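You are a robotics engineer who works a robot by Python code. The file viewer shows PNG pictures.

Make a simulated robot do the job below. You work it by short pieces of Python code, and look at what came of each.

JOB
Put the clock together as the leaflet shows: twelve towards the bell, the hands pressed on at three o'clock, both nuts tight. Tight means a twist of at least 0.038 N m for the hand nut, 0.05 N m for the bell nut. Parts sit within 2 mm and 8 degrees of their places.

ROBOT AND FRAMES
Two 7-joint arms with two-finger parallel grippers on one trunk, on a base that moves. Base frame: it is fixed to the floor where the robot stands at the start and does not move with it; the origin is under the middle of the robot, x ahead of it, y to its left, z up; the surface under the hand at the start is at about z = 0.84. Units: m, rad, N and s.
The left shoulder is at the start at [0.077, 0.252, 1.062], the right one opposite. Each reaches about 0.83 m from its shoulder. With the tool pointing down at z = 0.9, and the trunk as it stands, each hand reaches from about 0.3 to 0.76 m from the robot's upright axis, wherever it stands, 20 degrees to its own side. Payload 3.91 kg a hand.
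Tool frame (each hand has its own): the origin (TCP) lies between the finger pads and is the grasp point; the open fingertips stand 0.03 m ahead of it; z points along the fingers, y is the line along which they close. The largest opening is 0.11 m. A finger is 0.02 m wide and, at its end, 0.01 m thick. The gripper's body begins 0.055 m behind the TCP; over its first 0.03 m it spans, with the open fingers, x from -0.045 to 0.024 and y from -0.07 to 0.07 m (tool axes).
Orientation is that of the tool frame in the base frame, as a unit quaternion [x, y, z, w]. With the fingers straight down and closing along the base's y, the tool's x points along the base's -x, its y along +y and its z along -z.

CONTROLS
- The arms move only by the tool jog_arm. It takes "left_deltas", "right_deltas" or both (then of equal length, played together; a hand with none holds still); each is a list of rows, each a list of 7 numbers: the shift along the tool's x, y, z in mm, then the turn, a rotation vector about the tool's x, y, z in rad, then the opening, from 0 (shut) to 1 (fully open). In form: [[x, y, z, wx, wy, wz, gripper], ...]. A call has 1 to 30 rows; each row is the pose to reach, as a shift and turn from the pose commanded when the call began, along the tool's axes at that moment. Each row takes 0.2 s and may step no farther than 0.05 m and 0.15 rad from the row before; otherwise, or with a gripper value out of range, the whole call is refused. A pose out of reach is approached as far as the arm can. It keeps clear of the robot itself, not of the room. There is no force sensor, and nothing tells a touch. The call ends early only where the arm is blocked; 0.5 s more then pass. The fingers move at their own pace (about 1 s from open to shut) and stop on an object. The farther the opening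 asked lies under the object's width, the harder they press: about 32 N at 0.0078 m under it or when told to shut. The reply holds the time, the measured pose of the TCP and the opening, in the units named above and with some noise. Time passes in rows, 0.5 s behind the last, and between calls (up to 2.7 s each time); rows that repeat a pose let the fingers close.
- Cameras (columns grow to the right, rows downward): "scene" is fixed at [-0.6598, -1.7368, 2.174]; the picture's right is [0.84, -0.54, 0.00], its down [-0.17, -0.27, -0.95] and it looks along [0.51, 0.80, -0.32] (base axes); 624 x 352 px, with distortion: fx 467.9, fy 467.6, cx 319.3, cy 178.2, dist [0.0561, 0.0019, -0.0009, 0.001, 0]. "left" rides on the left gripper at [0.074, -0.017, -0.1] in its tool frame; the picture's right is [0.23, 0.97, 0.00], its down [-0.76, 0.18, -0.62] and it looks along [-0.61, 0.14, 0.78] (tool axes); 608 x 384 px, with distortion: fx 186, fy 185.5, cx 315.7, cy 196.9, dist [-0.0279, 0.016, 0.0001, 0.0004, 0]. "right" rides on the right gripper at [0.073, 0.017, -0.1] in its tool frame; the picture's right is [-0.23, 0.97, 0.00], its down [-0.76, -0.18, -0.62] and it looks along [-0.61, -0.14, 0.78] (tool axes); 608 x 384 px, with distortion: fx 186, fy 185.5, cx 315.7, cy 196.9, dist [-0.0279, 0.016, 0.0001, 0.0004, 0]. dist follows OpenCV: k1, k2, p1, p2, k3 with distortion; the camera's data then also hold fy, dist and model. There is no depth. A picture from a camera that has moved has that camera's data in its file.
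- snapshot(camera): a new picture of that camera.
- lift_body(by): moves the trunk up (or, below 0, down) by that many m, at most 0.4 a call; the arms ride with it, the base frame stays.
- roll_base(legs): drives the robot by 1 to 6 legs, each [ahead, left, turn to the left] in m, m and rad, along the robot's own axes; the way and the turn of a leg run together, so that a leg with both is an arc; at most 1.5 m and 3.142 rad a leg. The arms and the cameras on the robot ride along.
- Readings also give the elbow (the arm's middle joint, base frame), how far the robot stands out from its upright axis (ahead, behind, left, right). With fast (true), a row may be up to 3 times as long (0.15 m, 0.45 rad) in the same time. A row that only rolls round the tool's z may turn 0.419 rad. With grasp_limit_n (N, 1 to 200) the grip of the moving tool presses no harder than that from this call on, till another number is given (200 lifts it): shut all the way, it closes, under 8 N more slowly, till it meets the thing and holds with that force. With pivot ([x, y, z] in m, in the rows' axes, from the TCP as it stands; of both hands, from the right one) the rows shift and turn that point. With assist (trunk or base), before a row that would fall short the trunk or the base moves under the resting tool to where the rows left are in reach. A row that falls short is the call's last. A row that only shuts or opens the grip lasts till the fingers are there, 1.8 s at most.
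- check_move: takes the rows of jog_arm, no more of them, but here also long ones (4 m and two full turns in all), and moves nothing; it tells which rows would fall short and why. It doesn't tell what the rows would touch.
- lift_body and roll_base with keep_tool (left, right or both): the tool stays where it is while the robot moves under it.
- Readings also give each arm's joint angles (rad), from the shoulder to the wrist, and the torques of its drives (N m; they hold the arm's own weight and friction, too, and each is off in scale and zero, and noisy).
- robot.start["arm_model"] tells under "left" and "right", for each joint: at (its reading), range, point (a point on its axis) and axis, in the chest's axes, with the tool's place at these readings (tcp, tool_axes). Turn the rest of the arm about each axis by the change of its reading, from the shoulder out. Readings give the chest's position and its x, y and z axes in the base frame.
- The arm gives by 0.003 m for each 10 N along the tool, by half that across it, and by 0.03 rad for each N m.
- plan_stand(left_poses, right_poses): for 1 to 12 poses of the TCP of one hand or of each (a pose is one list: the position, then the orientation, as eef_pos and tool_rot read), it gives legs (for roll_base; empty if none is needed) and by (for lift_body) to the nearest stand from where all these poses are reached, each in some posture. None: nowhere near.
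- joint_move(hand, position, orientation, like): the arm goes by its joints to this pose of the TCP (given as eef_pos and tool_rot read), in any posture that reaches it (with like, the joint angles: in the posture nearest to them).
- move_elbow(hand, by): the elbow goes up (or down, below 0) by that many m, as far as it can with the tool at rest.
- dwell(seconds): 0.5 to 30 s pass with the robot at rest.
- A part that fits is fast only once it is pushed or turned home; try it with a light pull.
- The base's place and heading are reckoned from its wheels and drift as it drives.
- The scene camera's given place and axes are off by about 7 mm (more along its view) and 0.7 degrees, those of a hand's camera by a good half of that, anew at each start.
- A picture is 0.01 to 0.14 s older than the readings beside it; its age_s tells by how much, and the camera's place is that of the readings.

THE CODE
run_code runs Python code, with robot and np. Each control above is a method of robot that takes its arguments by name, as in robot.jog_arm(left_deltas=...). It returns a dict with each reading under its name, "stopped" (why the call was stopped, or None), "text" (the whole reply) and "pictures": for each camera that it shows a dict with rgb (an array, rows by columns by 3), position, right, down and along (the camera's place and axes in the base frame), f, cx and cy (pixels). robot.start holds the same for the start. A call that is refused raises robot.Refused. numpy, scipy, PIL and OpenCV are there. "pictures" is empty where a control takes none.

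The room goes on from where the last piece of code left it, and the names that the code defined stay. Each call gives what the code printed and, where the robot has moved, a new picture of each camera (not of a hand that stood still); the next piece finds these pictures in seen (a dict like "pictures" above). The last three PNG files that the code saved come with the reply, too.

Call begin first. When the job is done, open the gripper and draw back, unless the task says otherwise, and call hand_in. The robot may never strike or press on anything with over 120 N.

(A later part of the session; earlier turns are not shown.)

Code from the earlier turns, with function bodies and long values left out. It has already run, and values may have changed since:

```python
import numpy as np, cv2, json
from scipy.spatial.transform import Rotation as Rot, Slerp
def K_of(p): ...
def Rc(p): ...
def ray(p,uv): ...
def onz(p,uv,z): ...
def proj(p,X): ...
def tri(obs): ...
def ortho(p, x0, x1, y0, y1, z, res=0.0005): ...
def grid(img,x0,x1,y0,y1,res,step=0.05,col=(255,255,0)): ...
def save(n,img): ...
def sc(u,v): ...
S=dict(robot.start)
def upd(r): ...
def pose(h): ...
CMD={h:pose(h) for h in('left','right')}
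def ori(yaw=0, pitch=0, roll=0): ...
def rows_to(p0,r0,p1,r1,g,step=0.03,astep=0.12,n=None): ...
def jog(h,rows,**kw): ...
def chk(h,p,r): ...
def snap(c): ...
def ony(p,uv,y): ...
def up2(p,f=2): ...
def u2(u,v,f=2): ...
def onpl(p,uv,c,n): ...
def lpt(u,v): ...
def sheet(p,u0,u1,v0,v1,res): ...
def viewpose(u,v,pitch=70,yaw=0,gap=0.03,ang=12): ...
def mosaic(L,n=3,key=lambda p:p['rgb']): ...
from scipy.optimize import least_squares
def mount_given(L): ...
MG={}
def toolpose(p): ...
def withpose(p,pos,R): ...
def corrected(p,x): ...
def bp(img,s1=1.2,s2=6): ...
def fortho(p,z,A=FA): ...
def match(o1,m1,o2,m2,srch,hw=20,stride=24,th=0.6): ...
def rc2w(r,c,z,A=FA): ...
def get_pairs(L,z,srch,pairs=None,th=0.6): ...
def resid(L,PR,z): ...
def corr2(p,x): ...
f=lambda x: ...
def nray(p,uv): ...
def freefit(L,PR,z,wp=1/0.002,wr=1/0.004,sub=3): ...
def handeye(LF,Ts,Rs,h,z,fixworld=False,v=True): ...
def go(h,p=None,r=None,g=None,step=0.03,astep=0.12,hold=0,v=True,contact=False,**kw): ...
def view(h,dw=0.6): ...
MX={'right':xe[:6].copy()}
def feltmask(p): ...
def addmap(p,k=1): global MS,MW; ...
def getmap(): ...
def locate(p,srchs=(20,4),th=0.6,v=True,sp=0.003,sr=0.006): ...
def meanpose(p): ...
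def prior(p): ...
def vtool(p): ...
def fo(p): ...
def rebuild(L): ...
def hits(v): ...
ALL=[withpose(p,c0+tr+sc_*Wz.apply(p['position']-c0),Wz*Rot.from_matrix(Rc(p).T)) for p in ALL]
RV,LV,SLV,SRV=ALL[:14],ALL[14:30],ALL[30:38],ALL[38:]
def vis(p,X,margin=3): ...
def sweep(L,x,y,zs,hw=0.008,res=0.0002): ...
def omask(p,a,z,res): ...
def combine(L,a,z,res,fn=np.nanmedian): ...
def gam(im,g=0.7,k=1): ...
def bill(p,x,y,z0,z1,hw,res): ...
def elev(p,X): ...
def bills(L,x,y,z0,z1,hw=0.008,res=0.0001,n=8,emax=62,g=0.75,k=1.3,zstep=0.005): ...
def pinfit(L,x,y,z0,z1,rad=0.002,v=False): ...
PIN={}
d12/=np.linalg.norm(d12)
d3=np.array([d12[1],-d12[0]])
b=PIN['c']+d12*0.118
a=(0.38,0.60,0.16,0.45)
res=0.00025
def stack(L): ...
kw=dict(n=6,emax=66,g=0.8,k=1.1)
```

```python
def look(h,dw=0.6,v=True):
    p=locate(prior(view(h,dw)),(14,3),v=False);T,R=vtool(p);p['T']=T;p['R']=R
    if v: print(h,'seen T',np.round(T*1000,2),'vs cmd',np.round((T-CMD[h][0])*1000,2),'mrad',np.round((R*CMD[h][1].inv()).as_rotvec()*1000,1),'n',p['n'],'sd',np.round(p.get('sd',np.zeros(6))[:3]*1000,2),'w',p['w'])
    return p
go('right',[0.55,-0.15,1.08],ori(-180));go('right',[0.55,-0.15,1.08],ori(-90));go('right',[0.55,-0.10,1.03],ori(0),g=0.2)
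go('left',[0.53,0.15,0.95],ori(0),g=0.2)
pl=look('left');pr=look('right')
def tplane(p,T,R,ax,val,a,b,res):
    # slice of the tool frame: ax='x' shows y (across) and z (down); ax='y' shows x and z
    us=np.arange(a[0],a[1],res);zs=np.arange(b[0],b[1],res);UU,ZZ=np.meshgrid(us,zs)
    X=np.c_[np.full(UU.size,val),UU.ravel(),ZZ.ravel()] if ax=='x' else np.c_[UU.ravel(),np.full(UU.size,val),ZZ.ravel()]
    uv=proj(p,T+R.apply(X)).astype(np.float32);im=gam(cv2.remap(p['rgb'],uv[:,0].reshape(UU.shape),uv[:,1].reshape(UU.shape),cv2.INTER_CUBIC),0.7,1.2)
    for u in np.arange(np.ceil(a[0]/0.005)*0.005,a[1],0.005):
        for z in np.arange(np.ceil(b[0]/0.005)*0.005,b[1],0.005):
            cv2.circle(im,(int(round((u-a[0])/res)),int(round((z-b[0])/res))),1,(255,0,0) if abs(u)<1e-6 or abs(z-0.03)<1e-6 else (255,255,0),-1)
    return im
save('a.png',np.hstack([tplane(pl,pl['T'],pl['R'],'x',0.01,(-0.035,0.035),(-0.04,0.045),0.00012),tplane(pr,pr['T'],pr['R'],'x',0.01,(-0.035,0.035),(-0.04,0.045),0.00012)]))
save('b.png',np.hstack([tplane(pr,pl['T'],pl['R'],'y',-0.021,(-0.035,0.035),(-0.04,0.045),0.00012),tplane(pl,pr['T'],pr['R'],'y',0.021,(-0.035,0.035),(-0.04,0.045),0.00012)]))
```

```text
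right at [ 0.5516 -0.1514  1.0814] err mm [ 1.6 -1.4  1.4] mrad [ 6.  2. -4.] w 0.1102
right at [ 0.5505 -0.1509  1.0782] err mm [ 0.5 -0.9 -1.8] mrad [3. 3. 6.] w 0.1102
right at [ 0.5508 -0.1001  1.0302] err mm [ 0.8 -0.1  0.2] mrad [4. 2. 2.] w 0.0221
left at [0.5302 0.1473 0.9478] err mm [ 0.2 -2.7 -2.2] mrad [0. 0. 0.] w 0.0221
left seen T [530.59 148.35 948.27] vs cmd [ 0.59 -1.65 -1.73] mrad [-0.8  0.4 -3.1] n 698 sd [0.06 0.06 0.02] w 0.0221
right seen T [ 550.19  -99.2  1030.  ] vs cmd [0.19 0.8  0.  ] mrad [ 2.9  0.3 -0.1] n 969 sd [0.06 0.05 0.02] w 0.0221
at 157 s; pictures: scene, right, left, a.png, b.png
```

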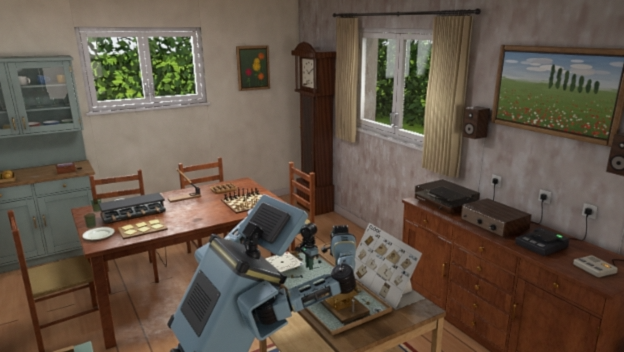

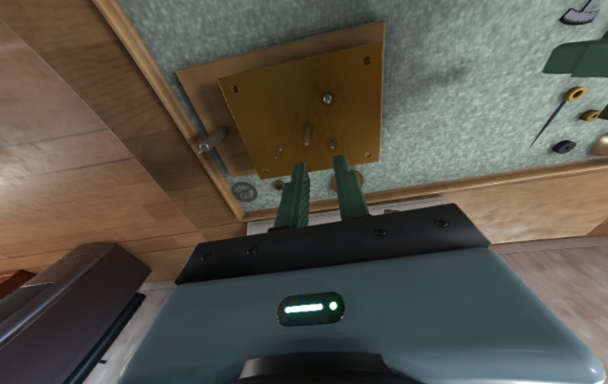

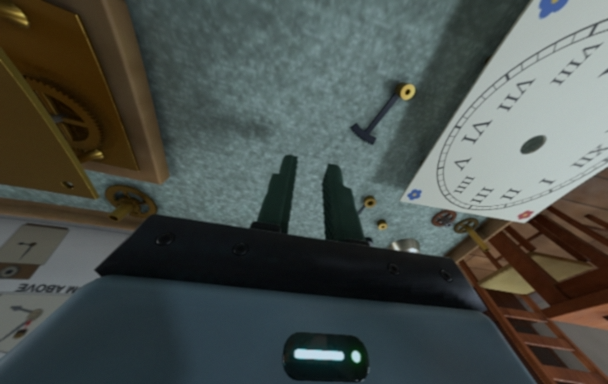

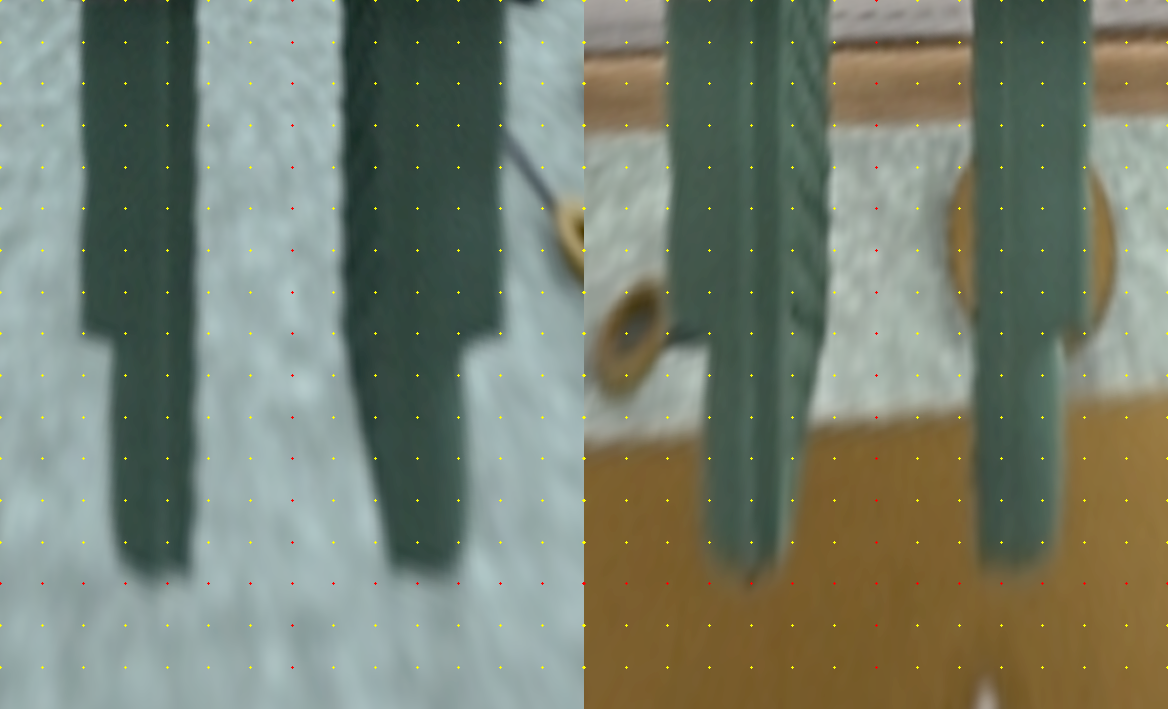

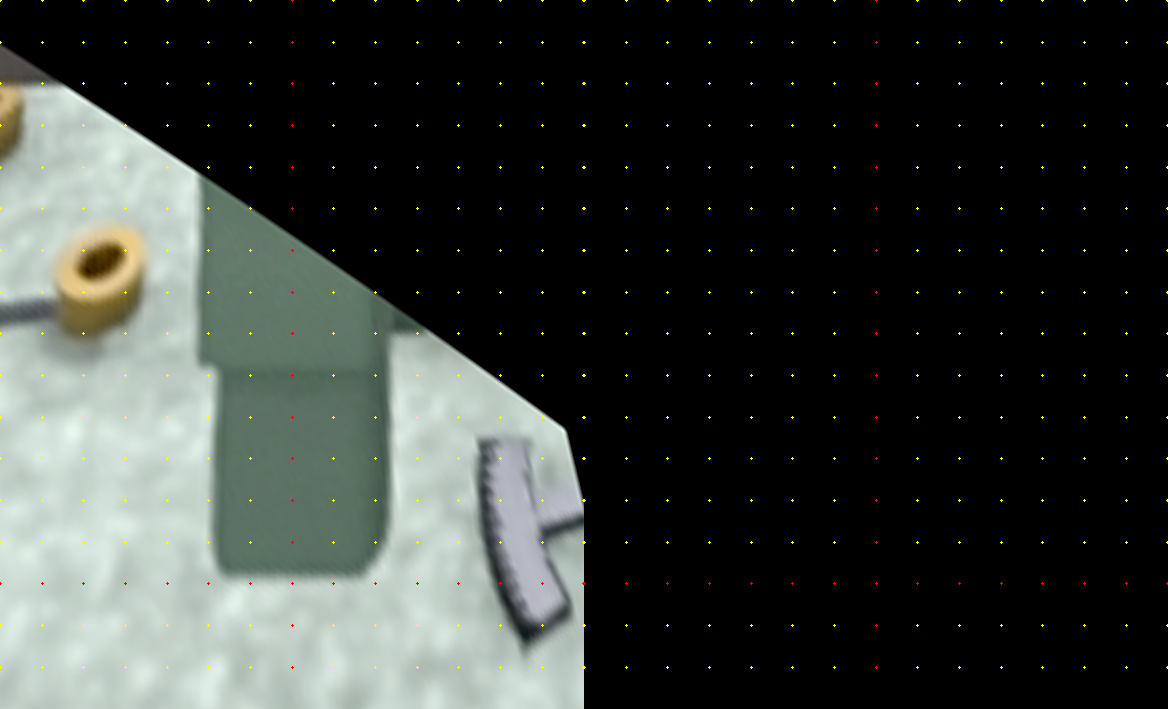

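```python
TIP=0.0295
def circ(c,r,n=72,R=None):
    a=np.linspace(0,2*np.pi,n,endpoint=False);u=np.c_[np.cos(a),np.sin(a),0*a]
    if R is not None: u=R.apply(u)
    return np.array(c)+r*u,u
def samp(img,uv): return cv2.remap(img,uv[:,0].astype(np.float32).reshape(1,-1),uv[:,1].astype(np.float32).reshape(1,-1),cv2.INTER_CUBIC)[0]
def zoom(p,X,hw=30,f=10,circles=(),pts=(),g=0.75,k=1.2,lines=()):
    u,v=proj(p,X)[0];M=np.array([[-1/f,0,u+hw],[0,-1/f,v+hw]])
    im=gam(cv2.warpAffine(p['rgb'],M,(2*hw*f,2*hw*f),flags=cv2.INTER_CUBIC|cv2.WARP_INVERSE_MAP),g,k)
    tr=lambda uv:np.c_[(u+hw-uv[:,0])*f,(v+hw-uv[:,1])*f]
    for c,r,*col in circles:
        for q in tr(proj(p,circ(c,r,int(np.clip(r*3000,12,48)))[0])): cv2.circle(im,(int(round(q[0])),int(round(q[1]))),1,col[0] if col else (0,255,255),-1)
    for c in pts:
        q=tr(proj(p,c))[0];cv2.drawMarker(im,(int(round(q[0])),int(round(q[1]))),(255,0,0),cv2.MARKER_CROSS,9,1)
    for a,b in lines:
        for q in tr(proj(p,np.linspace(a,b,12))): cv2.circle(im,(int(round(q[0])),int(round(q[1]))),1,(255,0,255),-1)
    return im
def servo(h,T,R,tol=0.00025,rtol=0.004,n=4,zt=None,v=True):
    T=np.array(T,float)
    for i in range(n):
        p=look(h,v=v);e=T-p['T'];er=R*p['R'].inv()
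        if v: print('   off',np.round(-e*1000,2),np.round(-er.as_rotvec()*1000,1))
        if (np.linalg.norm(e[:2])<tol and abs(e[2])<(zt or 2*tol) and er.magnitude()<rtol) or i==n-1: return p
        go(h,CMD[h][0]+e,(er*CMD[h][1]) if er.magnitude()>rtol else None,v=False)
OFF={'left':np.array([0.0002,-0.0003,-0.0018]),'right':np.array([0,0,-0.0003])}
def aim(h,T,R=None,**kw): return go(h,np.array(T)-OFF[h],R,**kw)
PART={'mw':np.array([0.606,0.3712,0.863]),'cp':np.array([0.613,0.4165,0.8945])}
aim('left',[0.606,0.3712,0.96],ori(0),g=0.22)
aim('left',[0.606,0.3712,0.90])
p=look('left');c=PART['mw']
save('a.png',zoom(p,c,45,8,[(c,0.0022),(c-[0,0,0.013],0.018),(PART['cp'],0.0045)]))
```

```text
left at [0.605  0.3713 0.9595] err mm [-0.8 -0.2 -2.3] mrad [-4.  4.  2.] w 0.024
left at [0.6059 0.3715 0.8998] err mm [ 0.1  0.  -2. ] mrad [-2.  2.  2.] w 0.024
left seen T [606.2  372.21 900.83] vs cmd [ 0.4   0.71 -0.97] mrad [0.5 2.9 2.4] n 270 sd [0.07 0.05 0.05] w 0.024
at 160 s; pictures: scene, left, a.png
```

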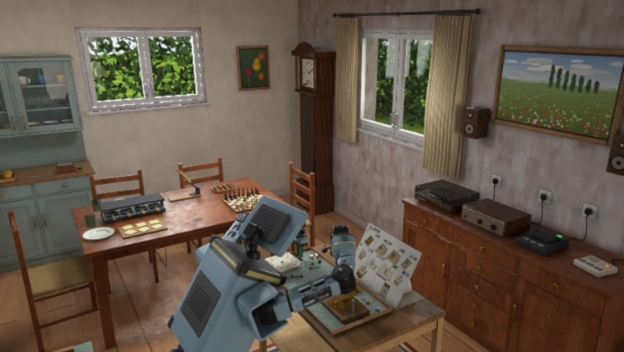

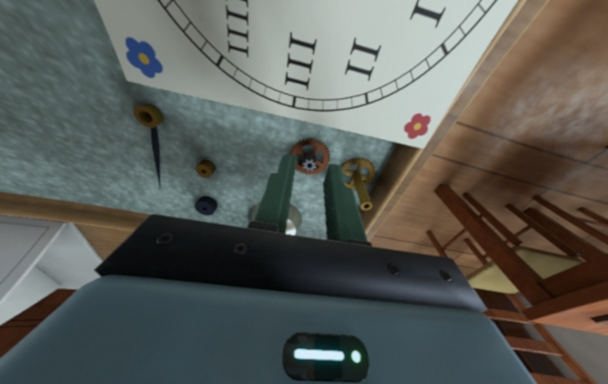

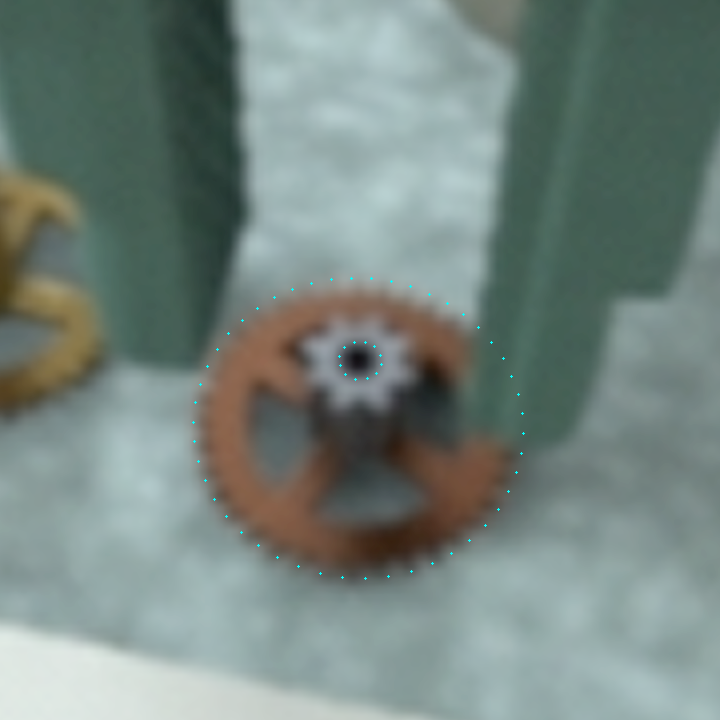

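```python
def nudge(h,d,**kw): return go(h,CMD[h][0]+np.array(d,float),**kw)
def grip(h,g,F=None,hold=3):
    kw={} if F is None else dict(grasp_limit_n=F)
    r=jog(h,[[0,0,0,0,0,0,g]]*(1+hold),**kw);print(h,'width',S[h+'_gripper_width']);return r
nudge('left',np.array([0.606,0.3714,0.8825])-p['T'],step=0.01)
p=servo('left',[0.606,0.3714,0.8823],ori(0),tol=0.0005,rtol=0.005,n=3)
grip('left',0,20)
pg=look('left')
nudge('left',[0,0,0.03],step=0.01)
ph=look('left')
def tl(p,X): return p['R'].inv().apply(np.array(X)-p['T'])
def wl(p,x): return p['T']+p['R'].apply(x)
hold_mw=tl(pg,[0.606,0.3714,0.863]);print(hold_mw)
save('a.png',np.hstack([zoom(q,wl(q,hold_mw),35,9,[(wl(q,hold_mw),0.0022),(wl(q,hold_mw+[0,0,0.0135]),0.0175)]) for q in(pg,ph)]))
```

```text
left at [0.6057 0.3711 0.8801] err mm [ 0.1  0.4 -3.4] mrad [-2.  2.  2.] w 0.024
left seen T [605.22 370.61 881.3 ] vs cmd [-0.37 -0.09 -2.18] mrad [0.3 2.6 2.7] n 173 sd [0.08 0.06 0.06] w 0.024
   off [-0.78 -0.79 -1.  ] [0.3 2.6 2.7]
left seen T [605.83 371.46 883.31] vs cmd [-0.55 -0.02 -1.17] mrad [0.2 2.6 2.5] n 192 sd [0.08 0.06 0.05] w 0.024
   off [-0.17  0.06  1.01] [0.2 2.6 2.5]
left seen T [605.8  371.39 882.32] vs cmd [-0.75 -0.03 -1.15] mrad [0.4 2.5 2.6] n 184 sd [0.08 0.06 0.05] w 0.024
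   off [-0.2  -0.01  0.02] [0.4 2.5 2.6]
left width 0.0068
left seen T [605.8  371.35 882.29] vs cmd [-0.75 -0.08 -1.18] mrad [0.5 2.2 2.6] n 192 sd [0.08 0.06 0.05] w 0.0068
left at [0.6054 0.3718 0.9111] err mm [-1.1  0.4 -2.4] mrad [-2.  2.  2.] w 0.0068
left seen T [605.92 371.46 912.17] vs cmd [-0.62  0.03 -1.3 ] mrad [0.1 3.1 2.2] n 326 sd [0.07 0.05 0.05] w 0.0068
[-0.0002  0.      0.0193]
at 168 s; pictures: scene, left, a.png
```

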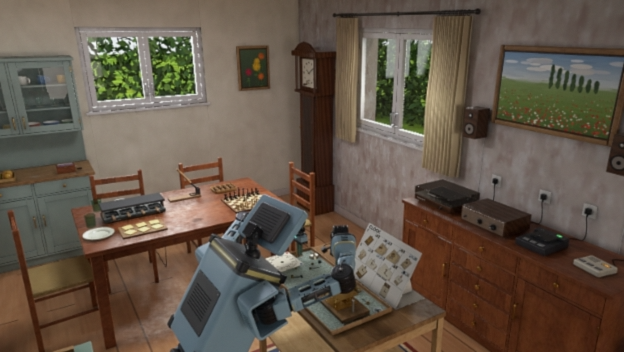

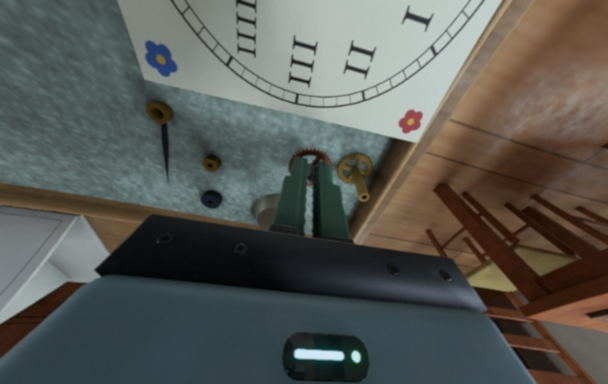

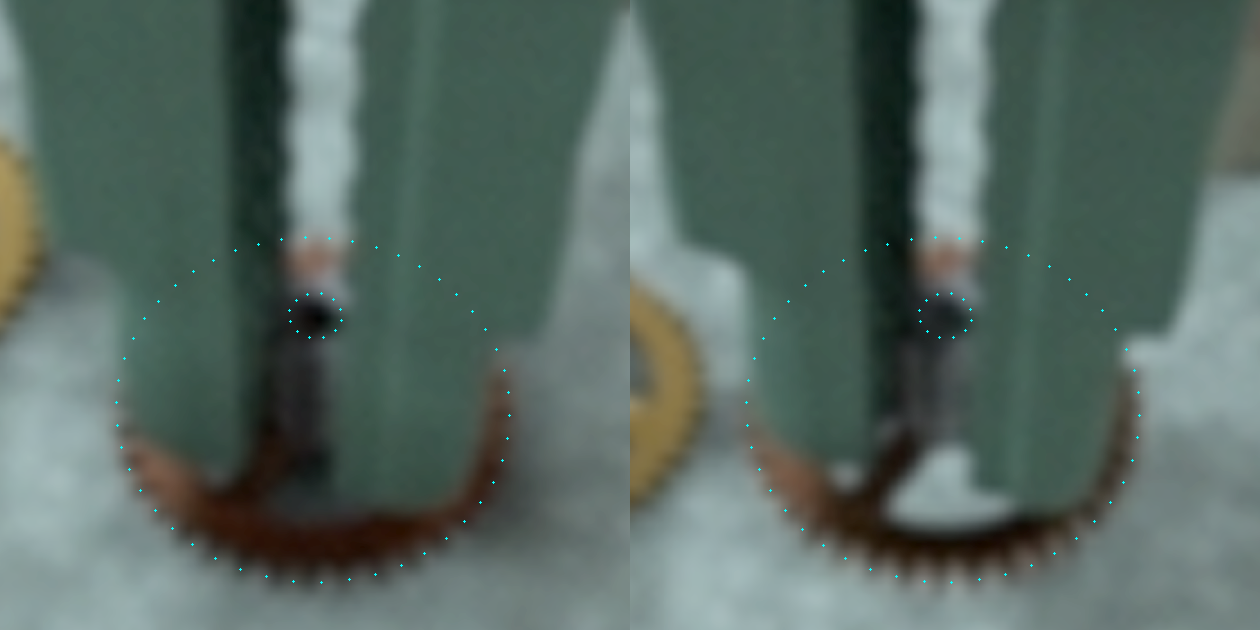

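```python
BODY={}
m=np.full((384,608),255,np.uint8);cv2.fillPoly(m,[np.array([(105,384),(170,275),(190,238),(460,198),(492,205),(497,245),(608,345),(608,384)])],0);BODY['right']=m
m=np.full((384,608),255,np.uint8);cv2.fillPoly(m,[np.array([(0,350),(80,270),(90,250),(140,208),(450,246),(490,275),(560,384),(0,384)])],0);BODY['left']=m
def campose(h,T,R):
    t,r=MG[h];x=MX[h];q=withpose(robot.start['pictures'][h],np.array(T)+R.apply(t+x[:3]),R*r*Rot.from_rotvec(x[3:6]));q['h']=h;return q
def quality(h,T,R,X):
    q=campose(h,T,R);uv=proj(q,X)[0];d=np.array(X)-q['position'];u=np.array([d[1],-d[0],0]);u/=np.linalg.norm(u)
    a=np.linalg.norm(proj(q,np.array(X)+u*0.001)[0]-uv);b=np.linalg.norm(proj(q,np.array(X)+[0,0,0.001])[0]-uv)
    return 'uv %s px/mm across %.2f up %.2f elev %.0f az %.0f'%(np.round(uv),a,b,elev(q,X),np.degrees(np.arctan2(d[1],d[0])))
X=[*PIN['m'],0.94]
for T,yaw in[([0.60,-0.29,0.93],0),([0.60,-0.29,0.93],15),([0.60,-0.28,0.93],30),([0.61,-0.27,0.93],30),([0.58,-0.28,0.93],20),([0.59,-0.28,0.92],25),([0.59,-0.28,0.95],20)]: print(T,yaw,quality('right',T,ori(yaw),X),chk('right',T,ori(yaw)))
```

```text
[0.6, -0.29, 0.93] 0 uv [1114.  -73.] px/mm across 22.13 up 23.46 elev 27 az 78 every row is in reach
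[0.6, -0.29, 0.93] 15 uv [725. 149.] px/mm across 4.96 up 4.94 elev 25 az 79 every row is in reach
[0.6, -0.28, 0.93] 30 uv [587. 218.] px/mm across 2.11 up 2.05 elev 24 az 81 every row is in reach
[0.61, -0.27, 0.93] 30 uv [595. 205.] px/mm across 2.31 up 2.21 elev 25 az 83 every row is in reach
[0.58, -0.28, 0.93] 20 uv [606. 203.] px/mm across 2.44 up 2.35 elev 25 az 74 every row is in reach
[0.59, -0.28, 0.92] 25 uv [618. 221.] px/mm across 2.61 up 2.64 elev 22 az 77 every row is in reach
[0.59, -0.28, 0.95] 20 uv [585. 175.] px/mm across 2.14 up 1.88 elev 29 az 77 every row is in reach
at 168 s; pictures: scene
```

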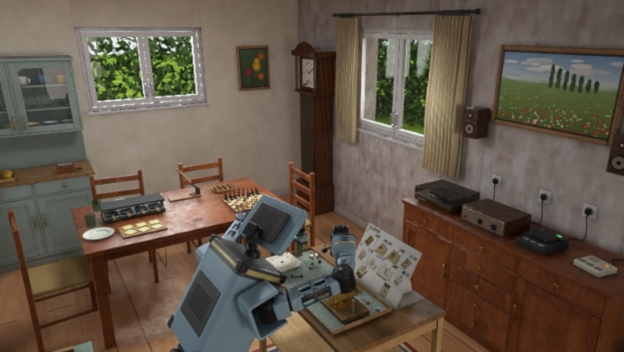

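```python
go('right',[0.60,-0.30,1.04],ori(27),g=0.05);go('right',[0.60,-0.30,0.96])
print(quality('right',*CMD['right'],X))
aim('left',[0.606,0.3712,1.03]);
print(chk('left',[*PIN['m'],1.03],ori(0)))
aim('left',[*PIN['m'],1.03])
print(chk('left',[*PIN['m'],0.95],ori(0)))
aim('left',[*PIN['m'],0.983],step=0.015)
pl=look('left');pr=look('right')
def show(pl,pr,x,circles,extra=(),hl=35,hr=45,name='a.png',f=None):
    cs=[(wl(pl,np.array(x)+[0,0,dz]),r) for dz,r in circles]+[(c,r,(255,0,255)) for c,r in extra]
    X=wl(pl,np.array(x)+[0,0,circles[-1][0]])
    save(name,np.hstack([zoom(pl,X,hl,630//(2*hl),cs),zoom(pr,X,hr,630//(2*hr),cs)]))
show(pl,pr,hold_mw,[(0,0.0022),(0.0135,0.0175),(0.016,0.0175)],[([*PIN['m'],0.937],0.002),([*PIN['m'],0.9185],0.002)])
```

```text
right at [ 0.6    -0.3008  1.0389] err mm [ 0.  -0.8 -1.1] mrad [ 5. -3. -3.] w 0.0058
right at [ 0.6005 -0.2993  0.9602] err mm [0.5 0.7 0.2] mrad [ 2. -1. -3.] w 0.0058
uv [576. 188.] px/mm across 1.80 up 1.60 elev 29 az 81
left at [0.6042 0.3709 1.0288] err mm [-1.6 -0.6 -3. ] mrad [-4.  2.  2.] w 0.0068
left hand would fall short: row 10 (row 10: the arm would meet the robot's body; short by 0.01 m and 0.0 rad; the last pose is in reach with the trunk moved by 0.05 m; with assist the robot looks for a place from which the rows are in reach)
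NOTE ["left hand out of reach, approached as far as the arm can: row 16 (row 16: the arm would meet the robot's body; short by 0.01 m and 0.0 rad)"]
SHORT; command reset to reading
left at [ 0.5611 -0.076   1.0299] err mm [ 0.2 10.1 -1.9] mrad [-2.  2.  2.] w 0.0068
every row is in reach
left at [ 0.5613 -0.0862  0.9849] err mm [ 0.4 -0.1  0.1] mrad [0. 0. 0.] w 0.0068
left seen T [562.21 -85.72 985.88] vs cmd [1.27 0.34 1.08] mrad [ 1.5 -1.4 -0.9] n 1105 sd [0.05 0.03 0.04] w 0.0068
right seen T [ 600.94 -299.    958.61] vs cmd [ 0.94  1.   -1.39] mrad [ 2.  -5.5 -2.8] n 212 sd [0.36 0.08 0.29] w 0.0058
at 178 s; pictures: scene, right, left, a.png
```

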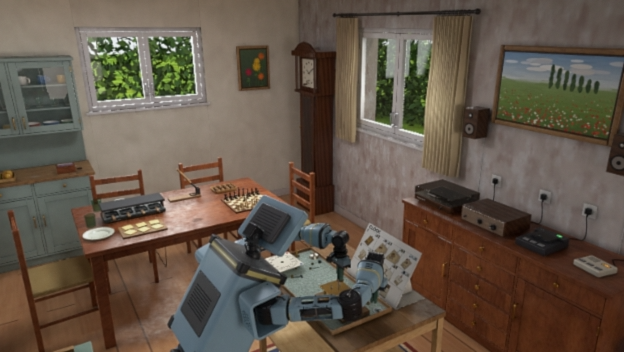

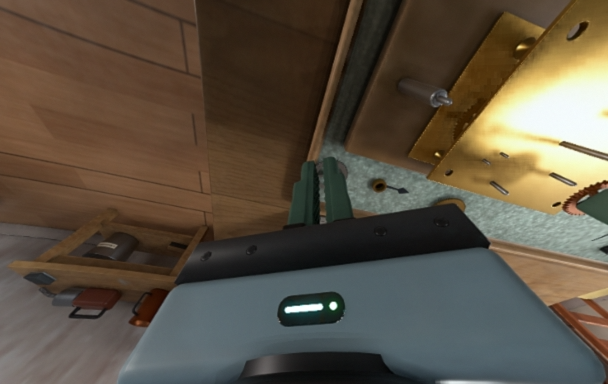

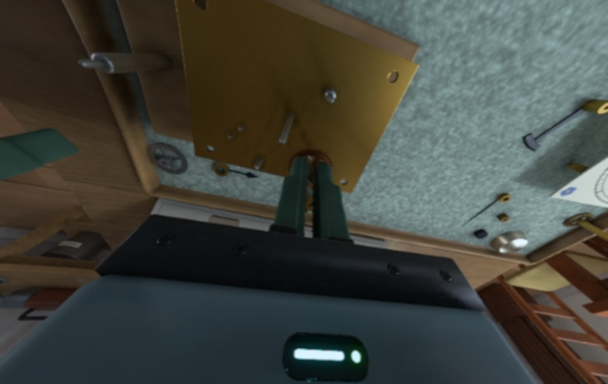

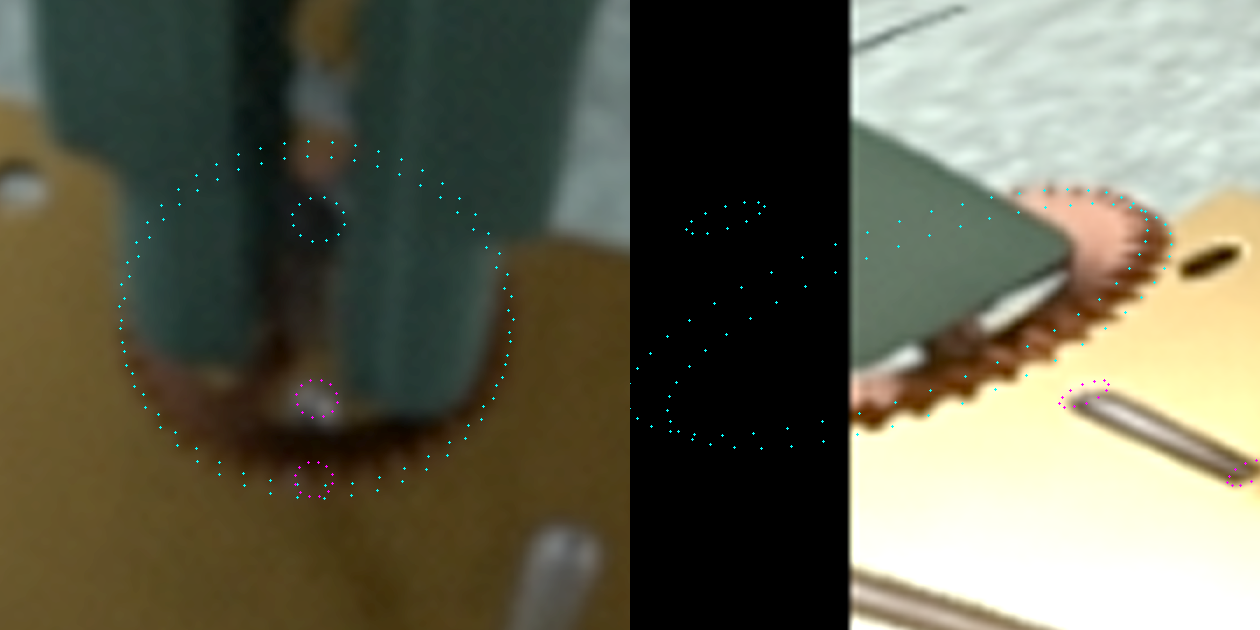

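```python
def tool_for(X,x,R): return np.array(X)-R.apply(x)
go('right',[0.60,-0.30,0.965],ori(34))
bot=hold_mw+[0,0,0.0162]
Tg=tool_for([*PIN['m'],0.9395],bot,ori(0))
nudge('left',Tg-pl['T'],step=0.01)
pl=servo('left',Tg,ori(0),tol=0.0002)
pr=look('right')
def side(p,xy,z0,z1,hw=0.022,res=0.00007,g=0.8,k=1.0,marks=(0,)):
    im,u=bill(p,xy[0],xy[1],z0,z1,hw,res);im=gam(im,g,k)
    for z in np.arange(np.ceil(z0/0.002)*0.002,z1,0.002):
        r=int(round((z1-z)/res))
        for m in marks: cv2.circle(im,(int(round((hw+m)/res)),r),1,(255,0,0) if m==0 else (0,255,255),-1)
        cv2.line(im,(0,r),(6,r),(255,255,0),1);cv2.putText(im,'%.0f'%(z*1000),(8,r+4),0,0.35,(0,0,255),1)
    cv2.putText(im,'%s right=(%.2f,%.2f) e%.0f'%(p['h'],u[0],u[1],elev(p,np.array([xy[0],xy[1],(z0+z1)/2]))),(40,14),0,0.5,(0,0,255),1)
    return im
save('a.png',np.hstack([side(pr,PIN['m'],0.912,0.962,marks=(0,-0.002,0.002,-0.0175,0.0175)),side(pl,PIN['m'],0.912,0.962,marks=(0,-0.002,0.002,-0.0175,0.0175),k=1.8)]))
```

```text
NOTE ['right hand out of reach, approached as far as the arm can: row 2 (row 2: joint 7 at its end (1 is at the shoulder); short by 0.004 m and 0.087 rad)']
SHORT; command reset to reading
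right at [ 0.6013 -0.2998  0.96  ] err mm [ 1.3  0.2 -5. ] mrad [  5.  -3. -92.] w 0.0058
left at [ 0.5611 -0.0877  0.9742] err mm [ 1.5 -1.   0.3] mrad [0. 0. 0.] w 0.0068
left seen T [561.56 -86.99 974.7 ] vs cmd [ 1.95 -0.25  0.79] mrad [ 1.2 -1.4 -0.6] n 1087 sd [0.05 0.03 0.03] w 0.0068
   off [ 0.67 -0.59 -0.29] [-0.8  0.6  1.4]
left seen T [560.78 -86.37 974.74] vs cmd [ 1.85 -0.21  0.54] mrad [ 1.2 -1.6 -0.6] n 1078 sd [0.05 0.03 0.03] w 0.0068
   off [-0.1   0.03 -0.25] [-0.8  0.4  1.4]
right seen T [ 600.92 -299.    960.86] vs cmd [-0.38  0.8   0.86] mrad [-3.1 -2.   2.2] n 165 sd [0.39 0.09 0.43] w 0.0058
at 182 s; pictures: scene, left, a.png
```

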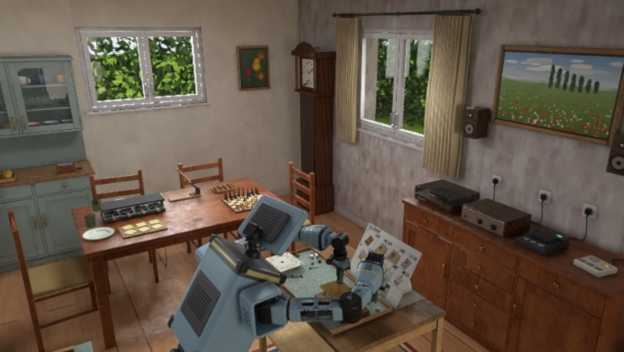

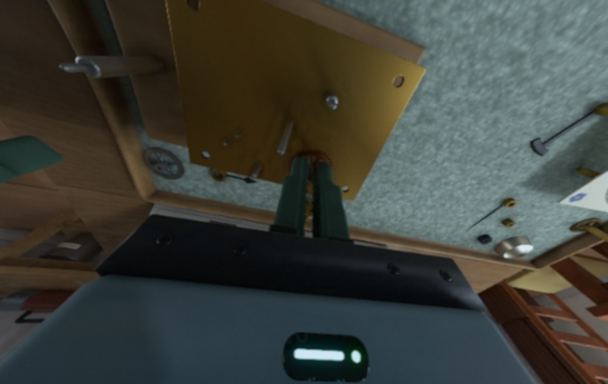

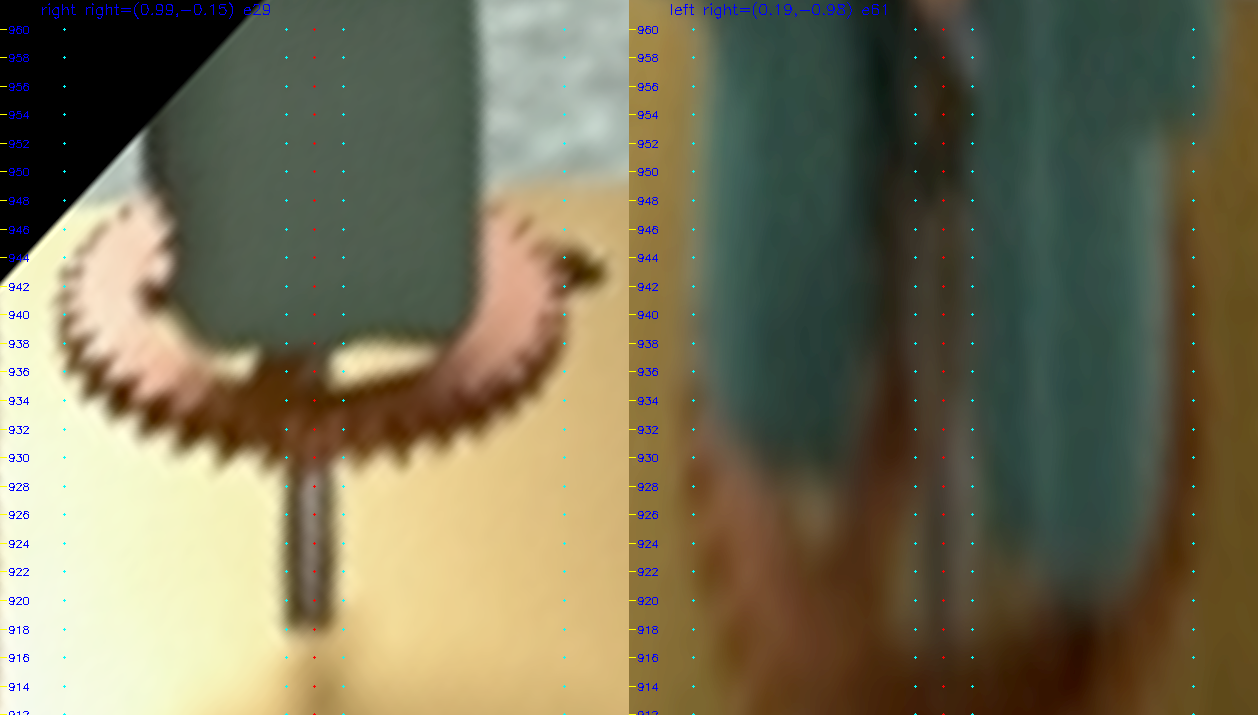

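```python
nudge('left',[-0.00015,0,-0.007],step=0.0012)
pl=look('left');pr=look('right')
print(wl(pl,bot))
save('a.png',np.hstack([side(pr,PIN['m'],0.906,0.956,marks=(0,-0.002,0.002,-0.0175,0.0175)),zoom(pl,wl(pl,hold_mw),35,10,[(wl(pl,hold_mw),0.0022),(wl(pl,hold_mw+[0,0,0.0135]),0.0175)])[np.r_[0:700,[0]*15]]]))
```

```text
left at [ 0.56   -0.0878  0.967 ] err mm [ 1.2 -1.6 -0.2] mrad [0. 0. 0.] w 0.0068
left seen T [560.6  -86.53 968.2 ] vs cmd [ 1.81 -0.37  1.  ] mrad [ 1.2 -1.3 -0.5] n 1054 sd [0.05 0.03 0.04] w 0.0068
right seen T [ 600.89 -299.02  960.94] vs cmd [-0.41  0.78  0.94] mrad [-3.2 -1.7  2.1] n 167 sd [0.4  0.09 0.39] w 0.0058
[ 0.5608 -0.0865  0.9327]
at 184 s; pictures: scene, left, a.png
```

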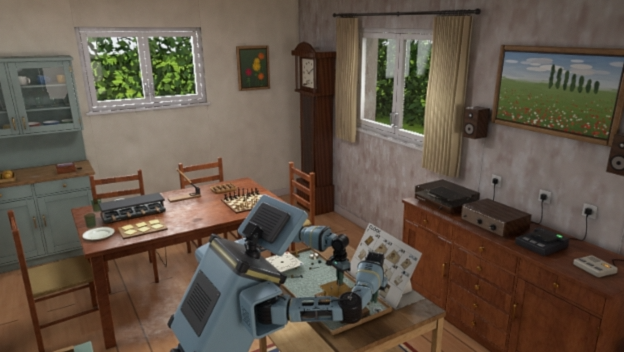

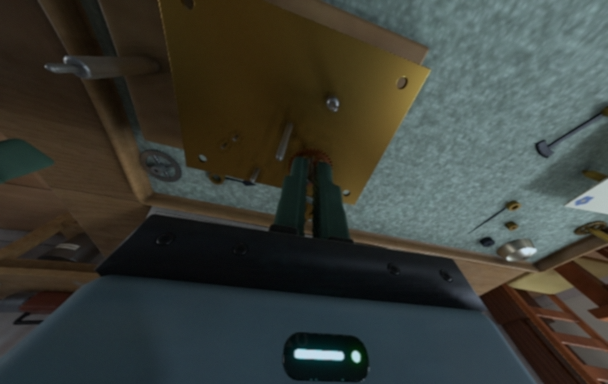

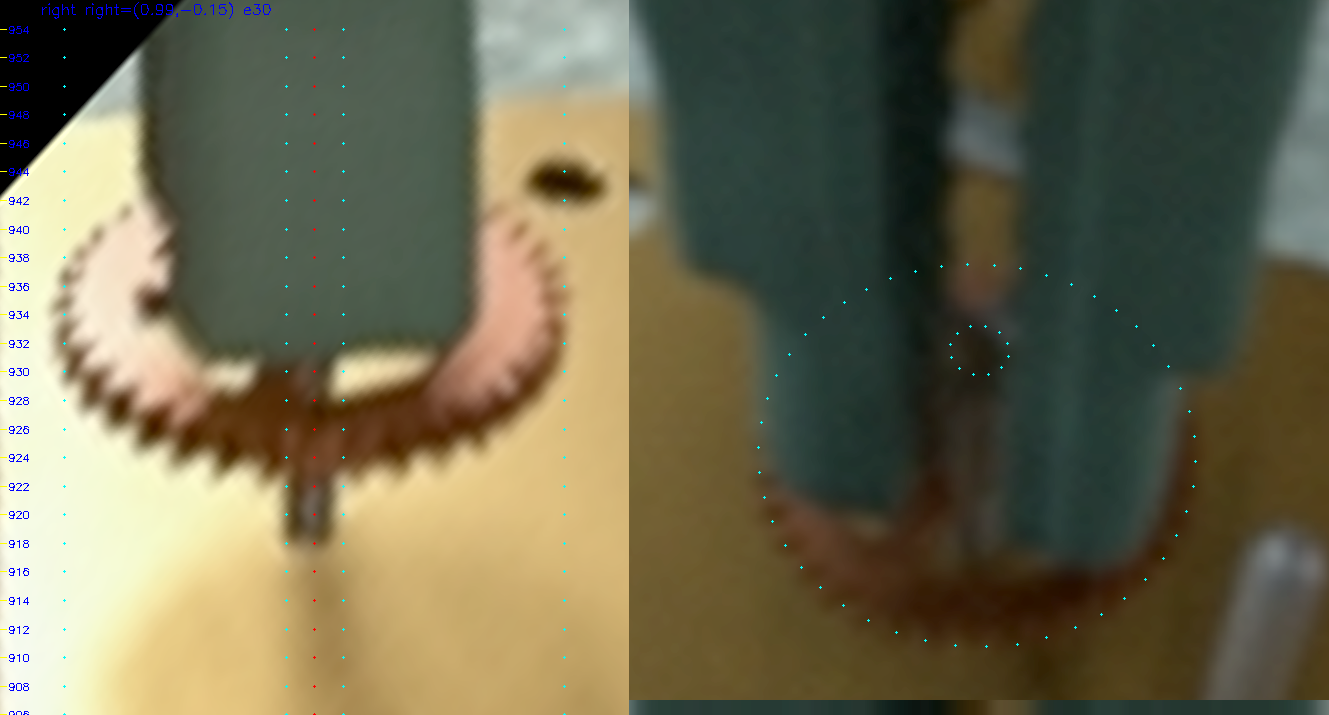

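```python
nudge('left',[0.0001,0,-0.012],step=0.002)
pl=look('left');print(wl(pl,bot),pl['tq'])
nudge('left',[0,0,-(wl(pl,bot)[2]-0.9185)-0.0008],step=0.001)
pl=look('left');pr=look('right');print(wl(pl,bot),pl['tq'])
def hs(L):
    h=max(i.shape[0] for i in L);return np.hstack([np.pad(i,((0,h-i.shape[0]),(0,2),(0,0))) for i in L])
save('a.png',hs([side(pr,PIN['m'],0.9,0.95,marks=(0,-0.002,0.002,-0.0175,0.0175)),zoom(pl,wl(pl,hold_mw),35,10,[(wl(pl,hold_mw),0.0022),(wl(pl,hold_mw+[0,0,0.0135]),0.0175)])]))
```

```text
left at [ 0.5599 -0.0876  0.955 ] err mm [ 1.  -1.4 -0.2] mrad [ 2. -2.  0.] w 0.0068
left seen T [560.15 -86.2  956.39] vs cmd [ 1.26 -0.04  1.19] mrad [ 1.1 -1.2 -0.6] n 1020 sd [0.04 0.03 0.03] w 0.0068
[ 0.5604 -0.0862  0.9209] [17.55  2.75  4.64 -2.82 -0.12 -0.02  0.1 ]
left at [ 0.5597 -0.086   0.9525] err mm [0.8 0.2 0.5] mrad [ 2. -2.  0.] w 0.0068
left seen T [560.16 -86.26 954.01] vs cmd [ 1.27 -0.1   2.01] mrad [ 1.3 -1.4 -0.6] n 1004 sd [0.04 0.03 0.03] w 0.0068
right seen T [ 600.82 -298.97  960.87] vs cmd [-0.48  0.83  0.87] mrad [-3.1 -2.1  2.1] n 168 sd [0.38 0.09 0.43] w 0.0058
[ 0.5604 -0.0862  0.9185] [16.88  2.65  4.36 -2.22 -0.1  -0.08  0.06]
at 189 s; pictures: scene, left, a.png
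```

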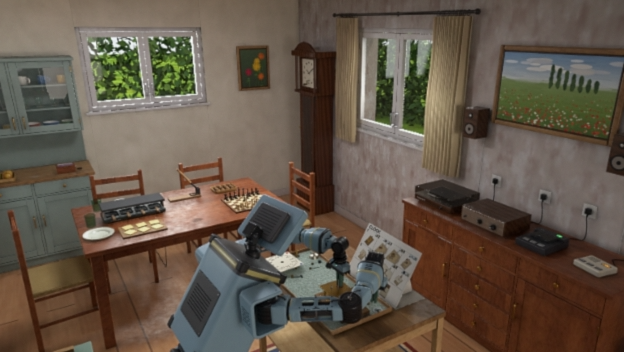

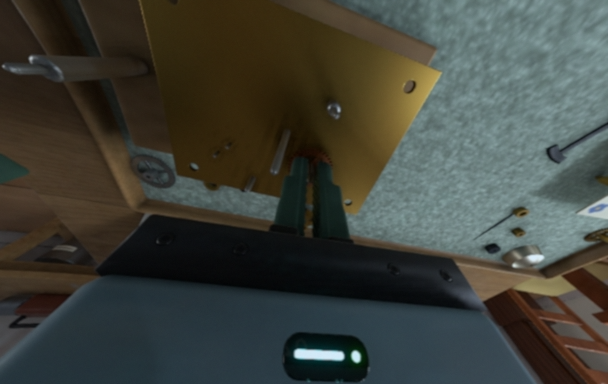

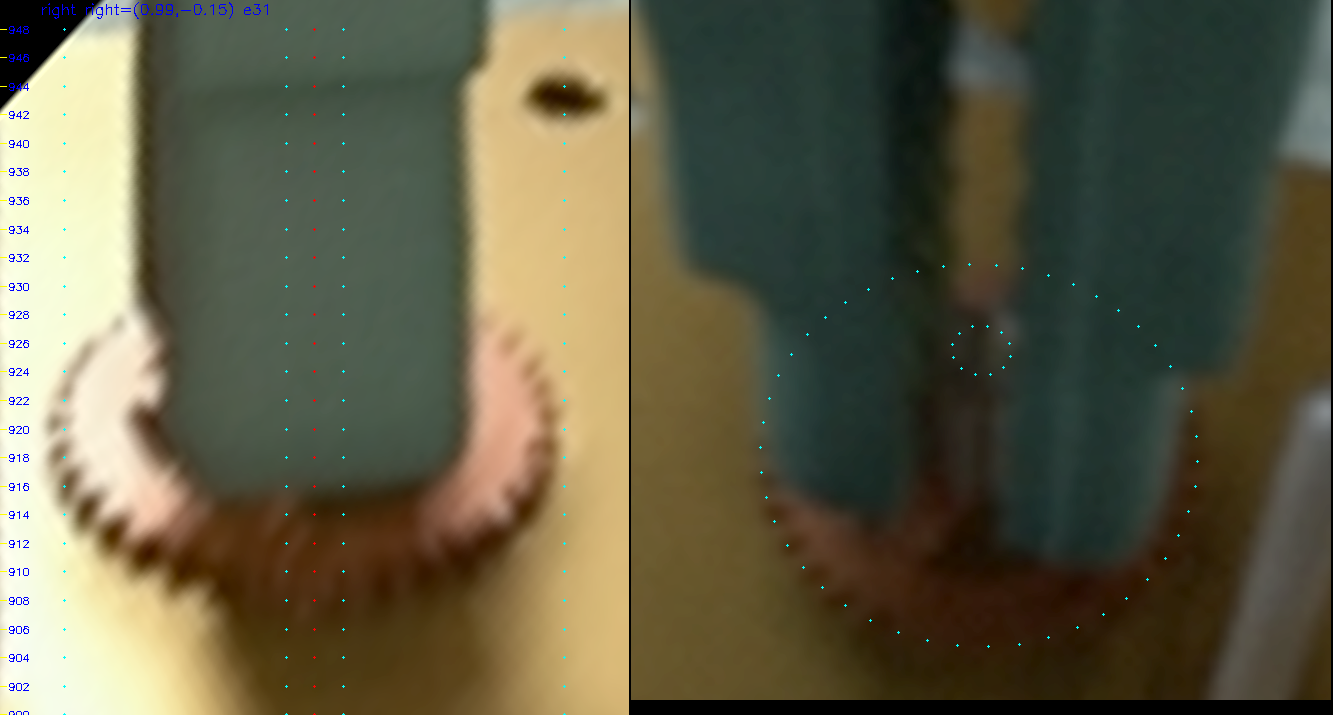

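```python
grip('left',0.2)
nudge('left',[0,0,0.04],step=0.015)
pl=look('left');pr=look('right')
save('a.png',side(pr,PIN['m'],0.9,0.95,marks=(0,-0.002,0.002,-0.0175,0.0175)))
go('left',[0.58,0.0,1.03])
for yaw in(0,-45,45): print(yaw,chk('left',[*PIN['c'],1.05],ori(yaw)))
q=lambda T,R:[*map(float,T),*map(float,R.as_quat())]
print(robot.plan_stand(left_poses=[q([*PIN['c'],1.06],ori(0)),q([*PIN['c'],0.96],ori(0)),q([0.613,0.4165,0.91],ori(0))]))
```

```text
left width 0.0215
left at [ 0.5598 -0.0858  0.992 ] err mm [ 0.9  0.4 -0. ] mrad [ 2. -2.  0.] w 0.0215
left seen T [559.71 -86.08 992.67] vs cmd [0.82 0.08 0.67] mrad [ 1.4 -1.7 -0.8] n 1086 sd [0.05 0.03 0.04] w 0.0215
right seen T [ 600.93 -299.02  960.9 ] vs cmd [-0.37  0.78  0.9 ] mrad [-3.1 -1.6  2.1] n 168 sd [0.39 0.09 0.42] w 0.0058
left at [ 0.5819 -0.0007  1.0298] err mm [ 1.9 -0.7 -0.2] mrad [ 2.  0. -0.] w 0.0215
0 left hand would fall short: row 3 (row 3: the arm would meet the robot's body; short by 0.031 m and 0.0 rad; the last pose is in reach with the trunk moved by 0.1 m; with assist the robot looks for a place from which the rows are in reach)
-45 left hand would fall short: row 5, 6 (row 5: the arm would meet the robot's body; short by 0.01 m and 0.07 rad; the last pose is in reach with the trunk moved by 0.1 m; with assist the robot looks for a place from which the rows are in reach)
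45 left hand would fall short: row 5, 6 (row 5: the arm would meet the robot's body; short by 0.011 m and 0.07 rad; the last pose is in reach with the trunk moved by 0.1 m; with assist the robot looks for a place from which the rows are in reach)
{'stopped': None, 'text': 'legs: [[0.0, 0.0, -0.524]]\nby: 0.0', 'legs': [[0.0, 0.0, -0.524]], 'by': 0.0, 'pictures': {}}
at 194 s; pictures: scene, left, a.png
```

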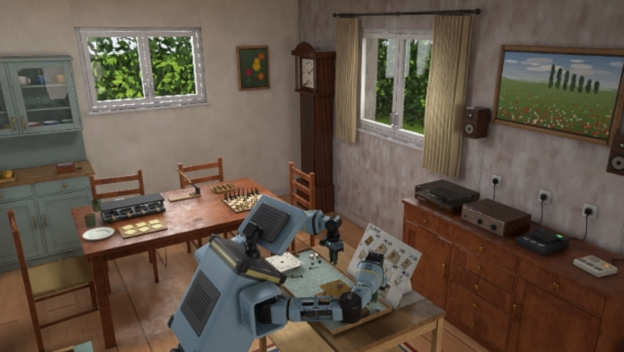

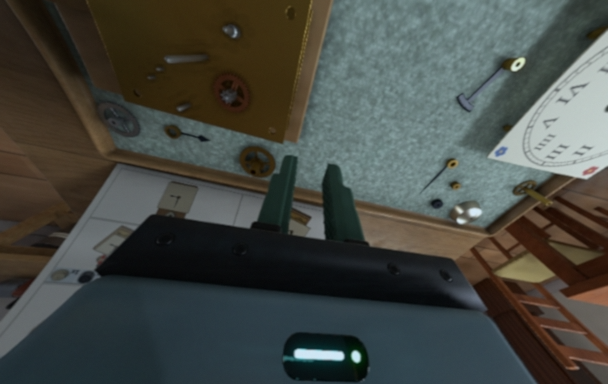

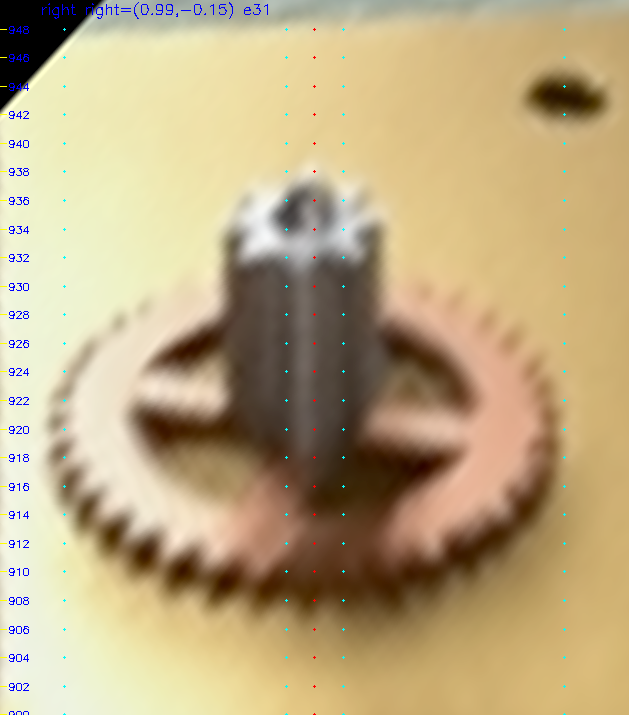

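```python
OFF['left']=np.array([0.001,0,0.0008])
c=PART['cp']
aim('left',[c[0],c[1],1.0],ori(0),g=0.2)
aim('left',[c[0],c[1],0.932],step=0.02)
p=look('left')
save('a.png',zoom(p,c-[0,0,0.02],45,8,[(c,0.0045),(c-[0,0,0.045],0.0175)]))
save('b.png',bills(ALL+[p],c[0],c[1],0.87,0.905,hw=0.01,res=0.0001,emax=70))
```

```text
left at [0.6121 0.417  0.9986] err mm [ 0.1  0.5 -0.6] mrad [-2.  0.  4.] w 0.0215
left at [0.6135 0.4172 0.931 ] err mm [ 1.5  0.7 -0.2] mrad [0. 2. 0.] w 0.0215
left seen T [613.25 416.57 933.01] vs cmd [1.25 0.07 1.81] mrad [0.2 3.  2.3] n 305 sd [0.08 0.05 0.07] w 0.0215
at 199 s; pictures: scene, left, a.png, b.png
```

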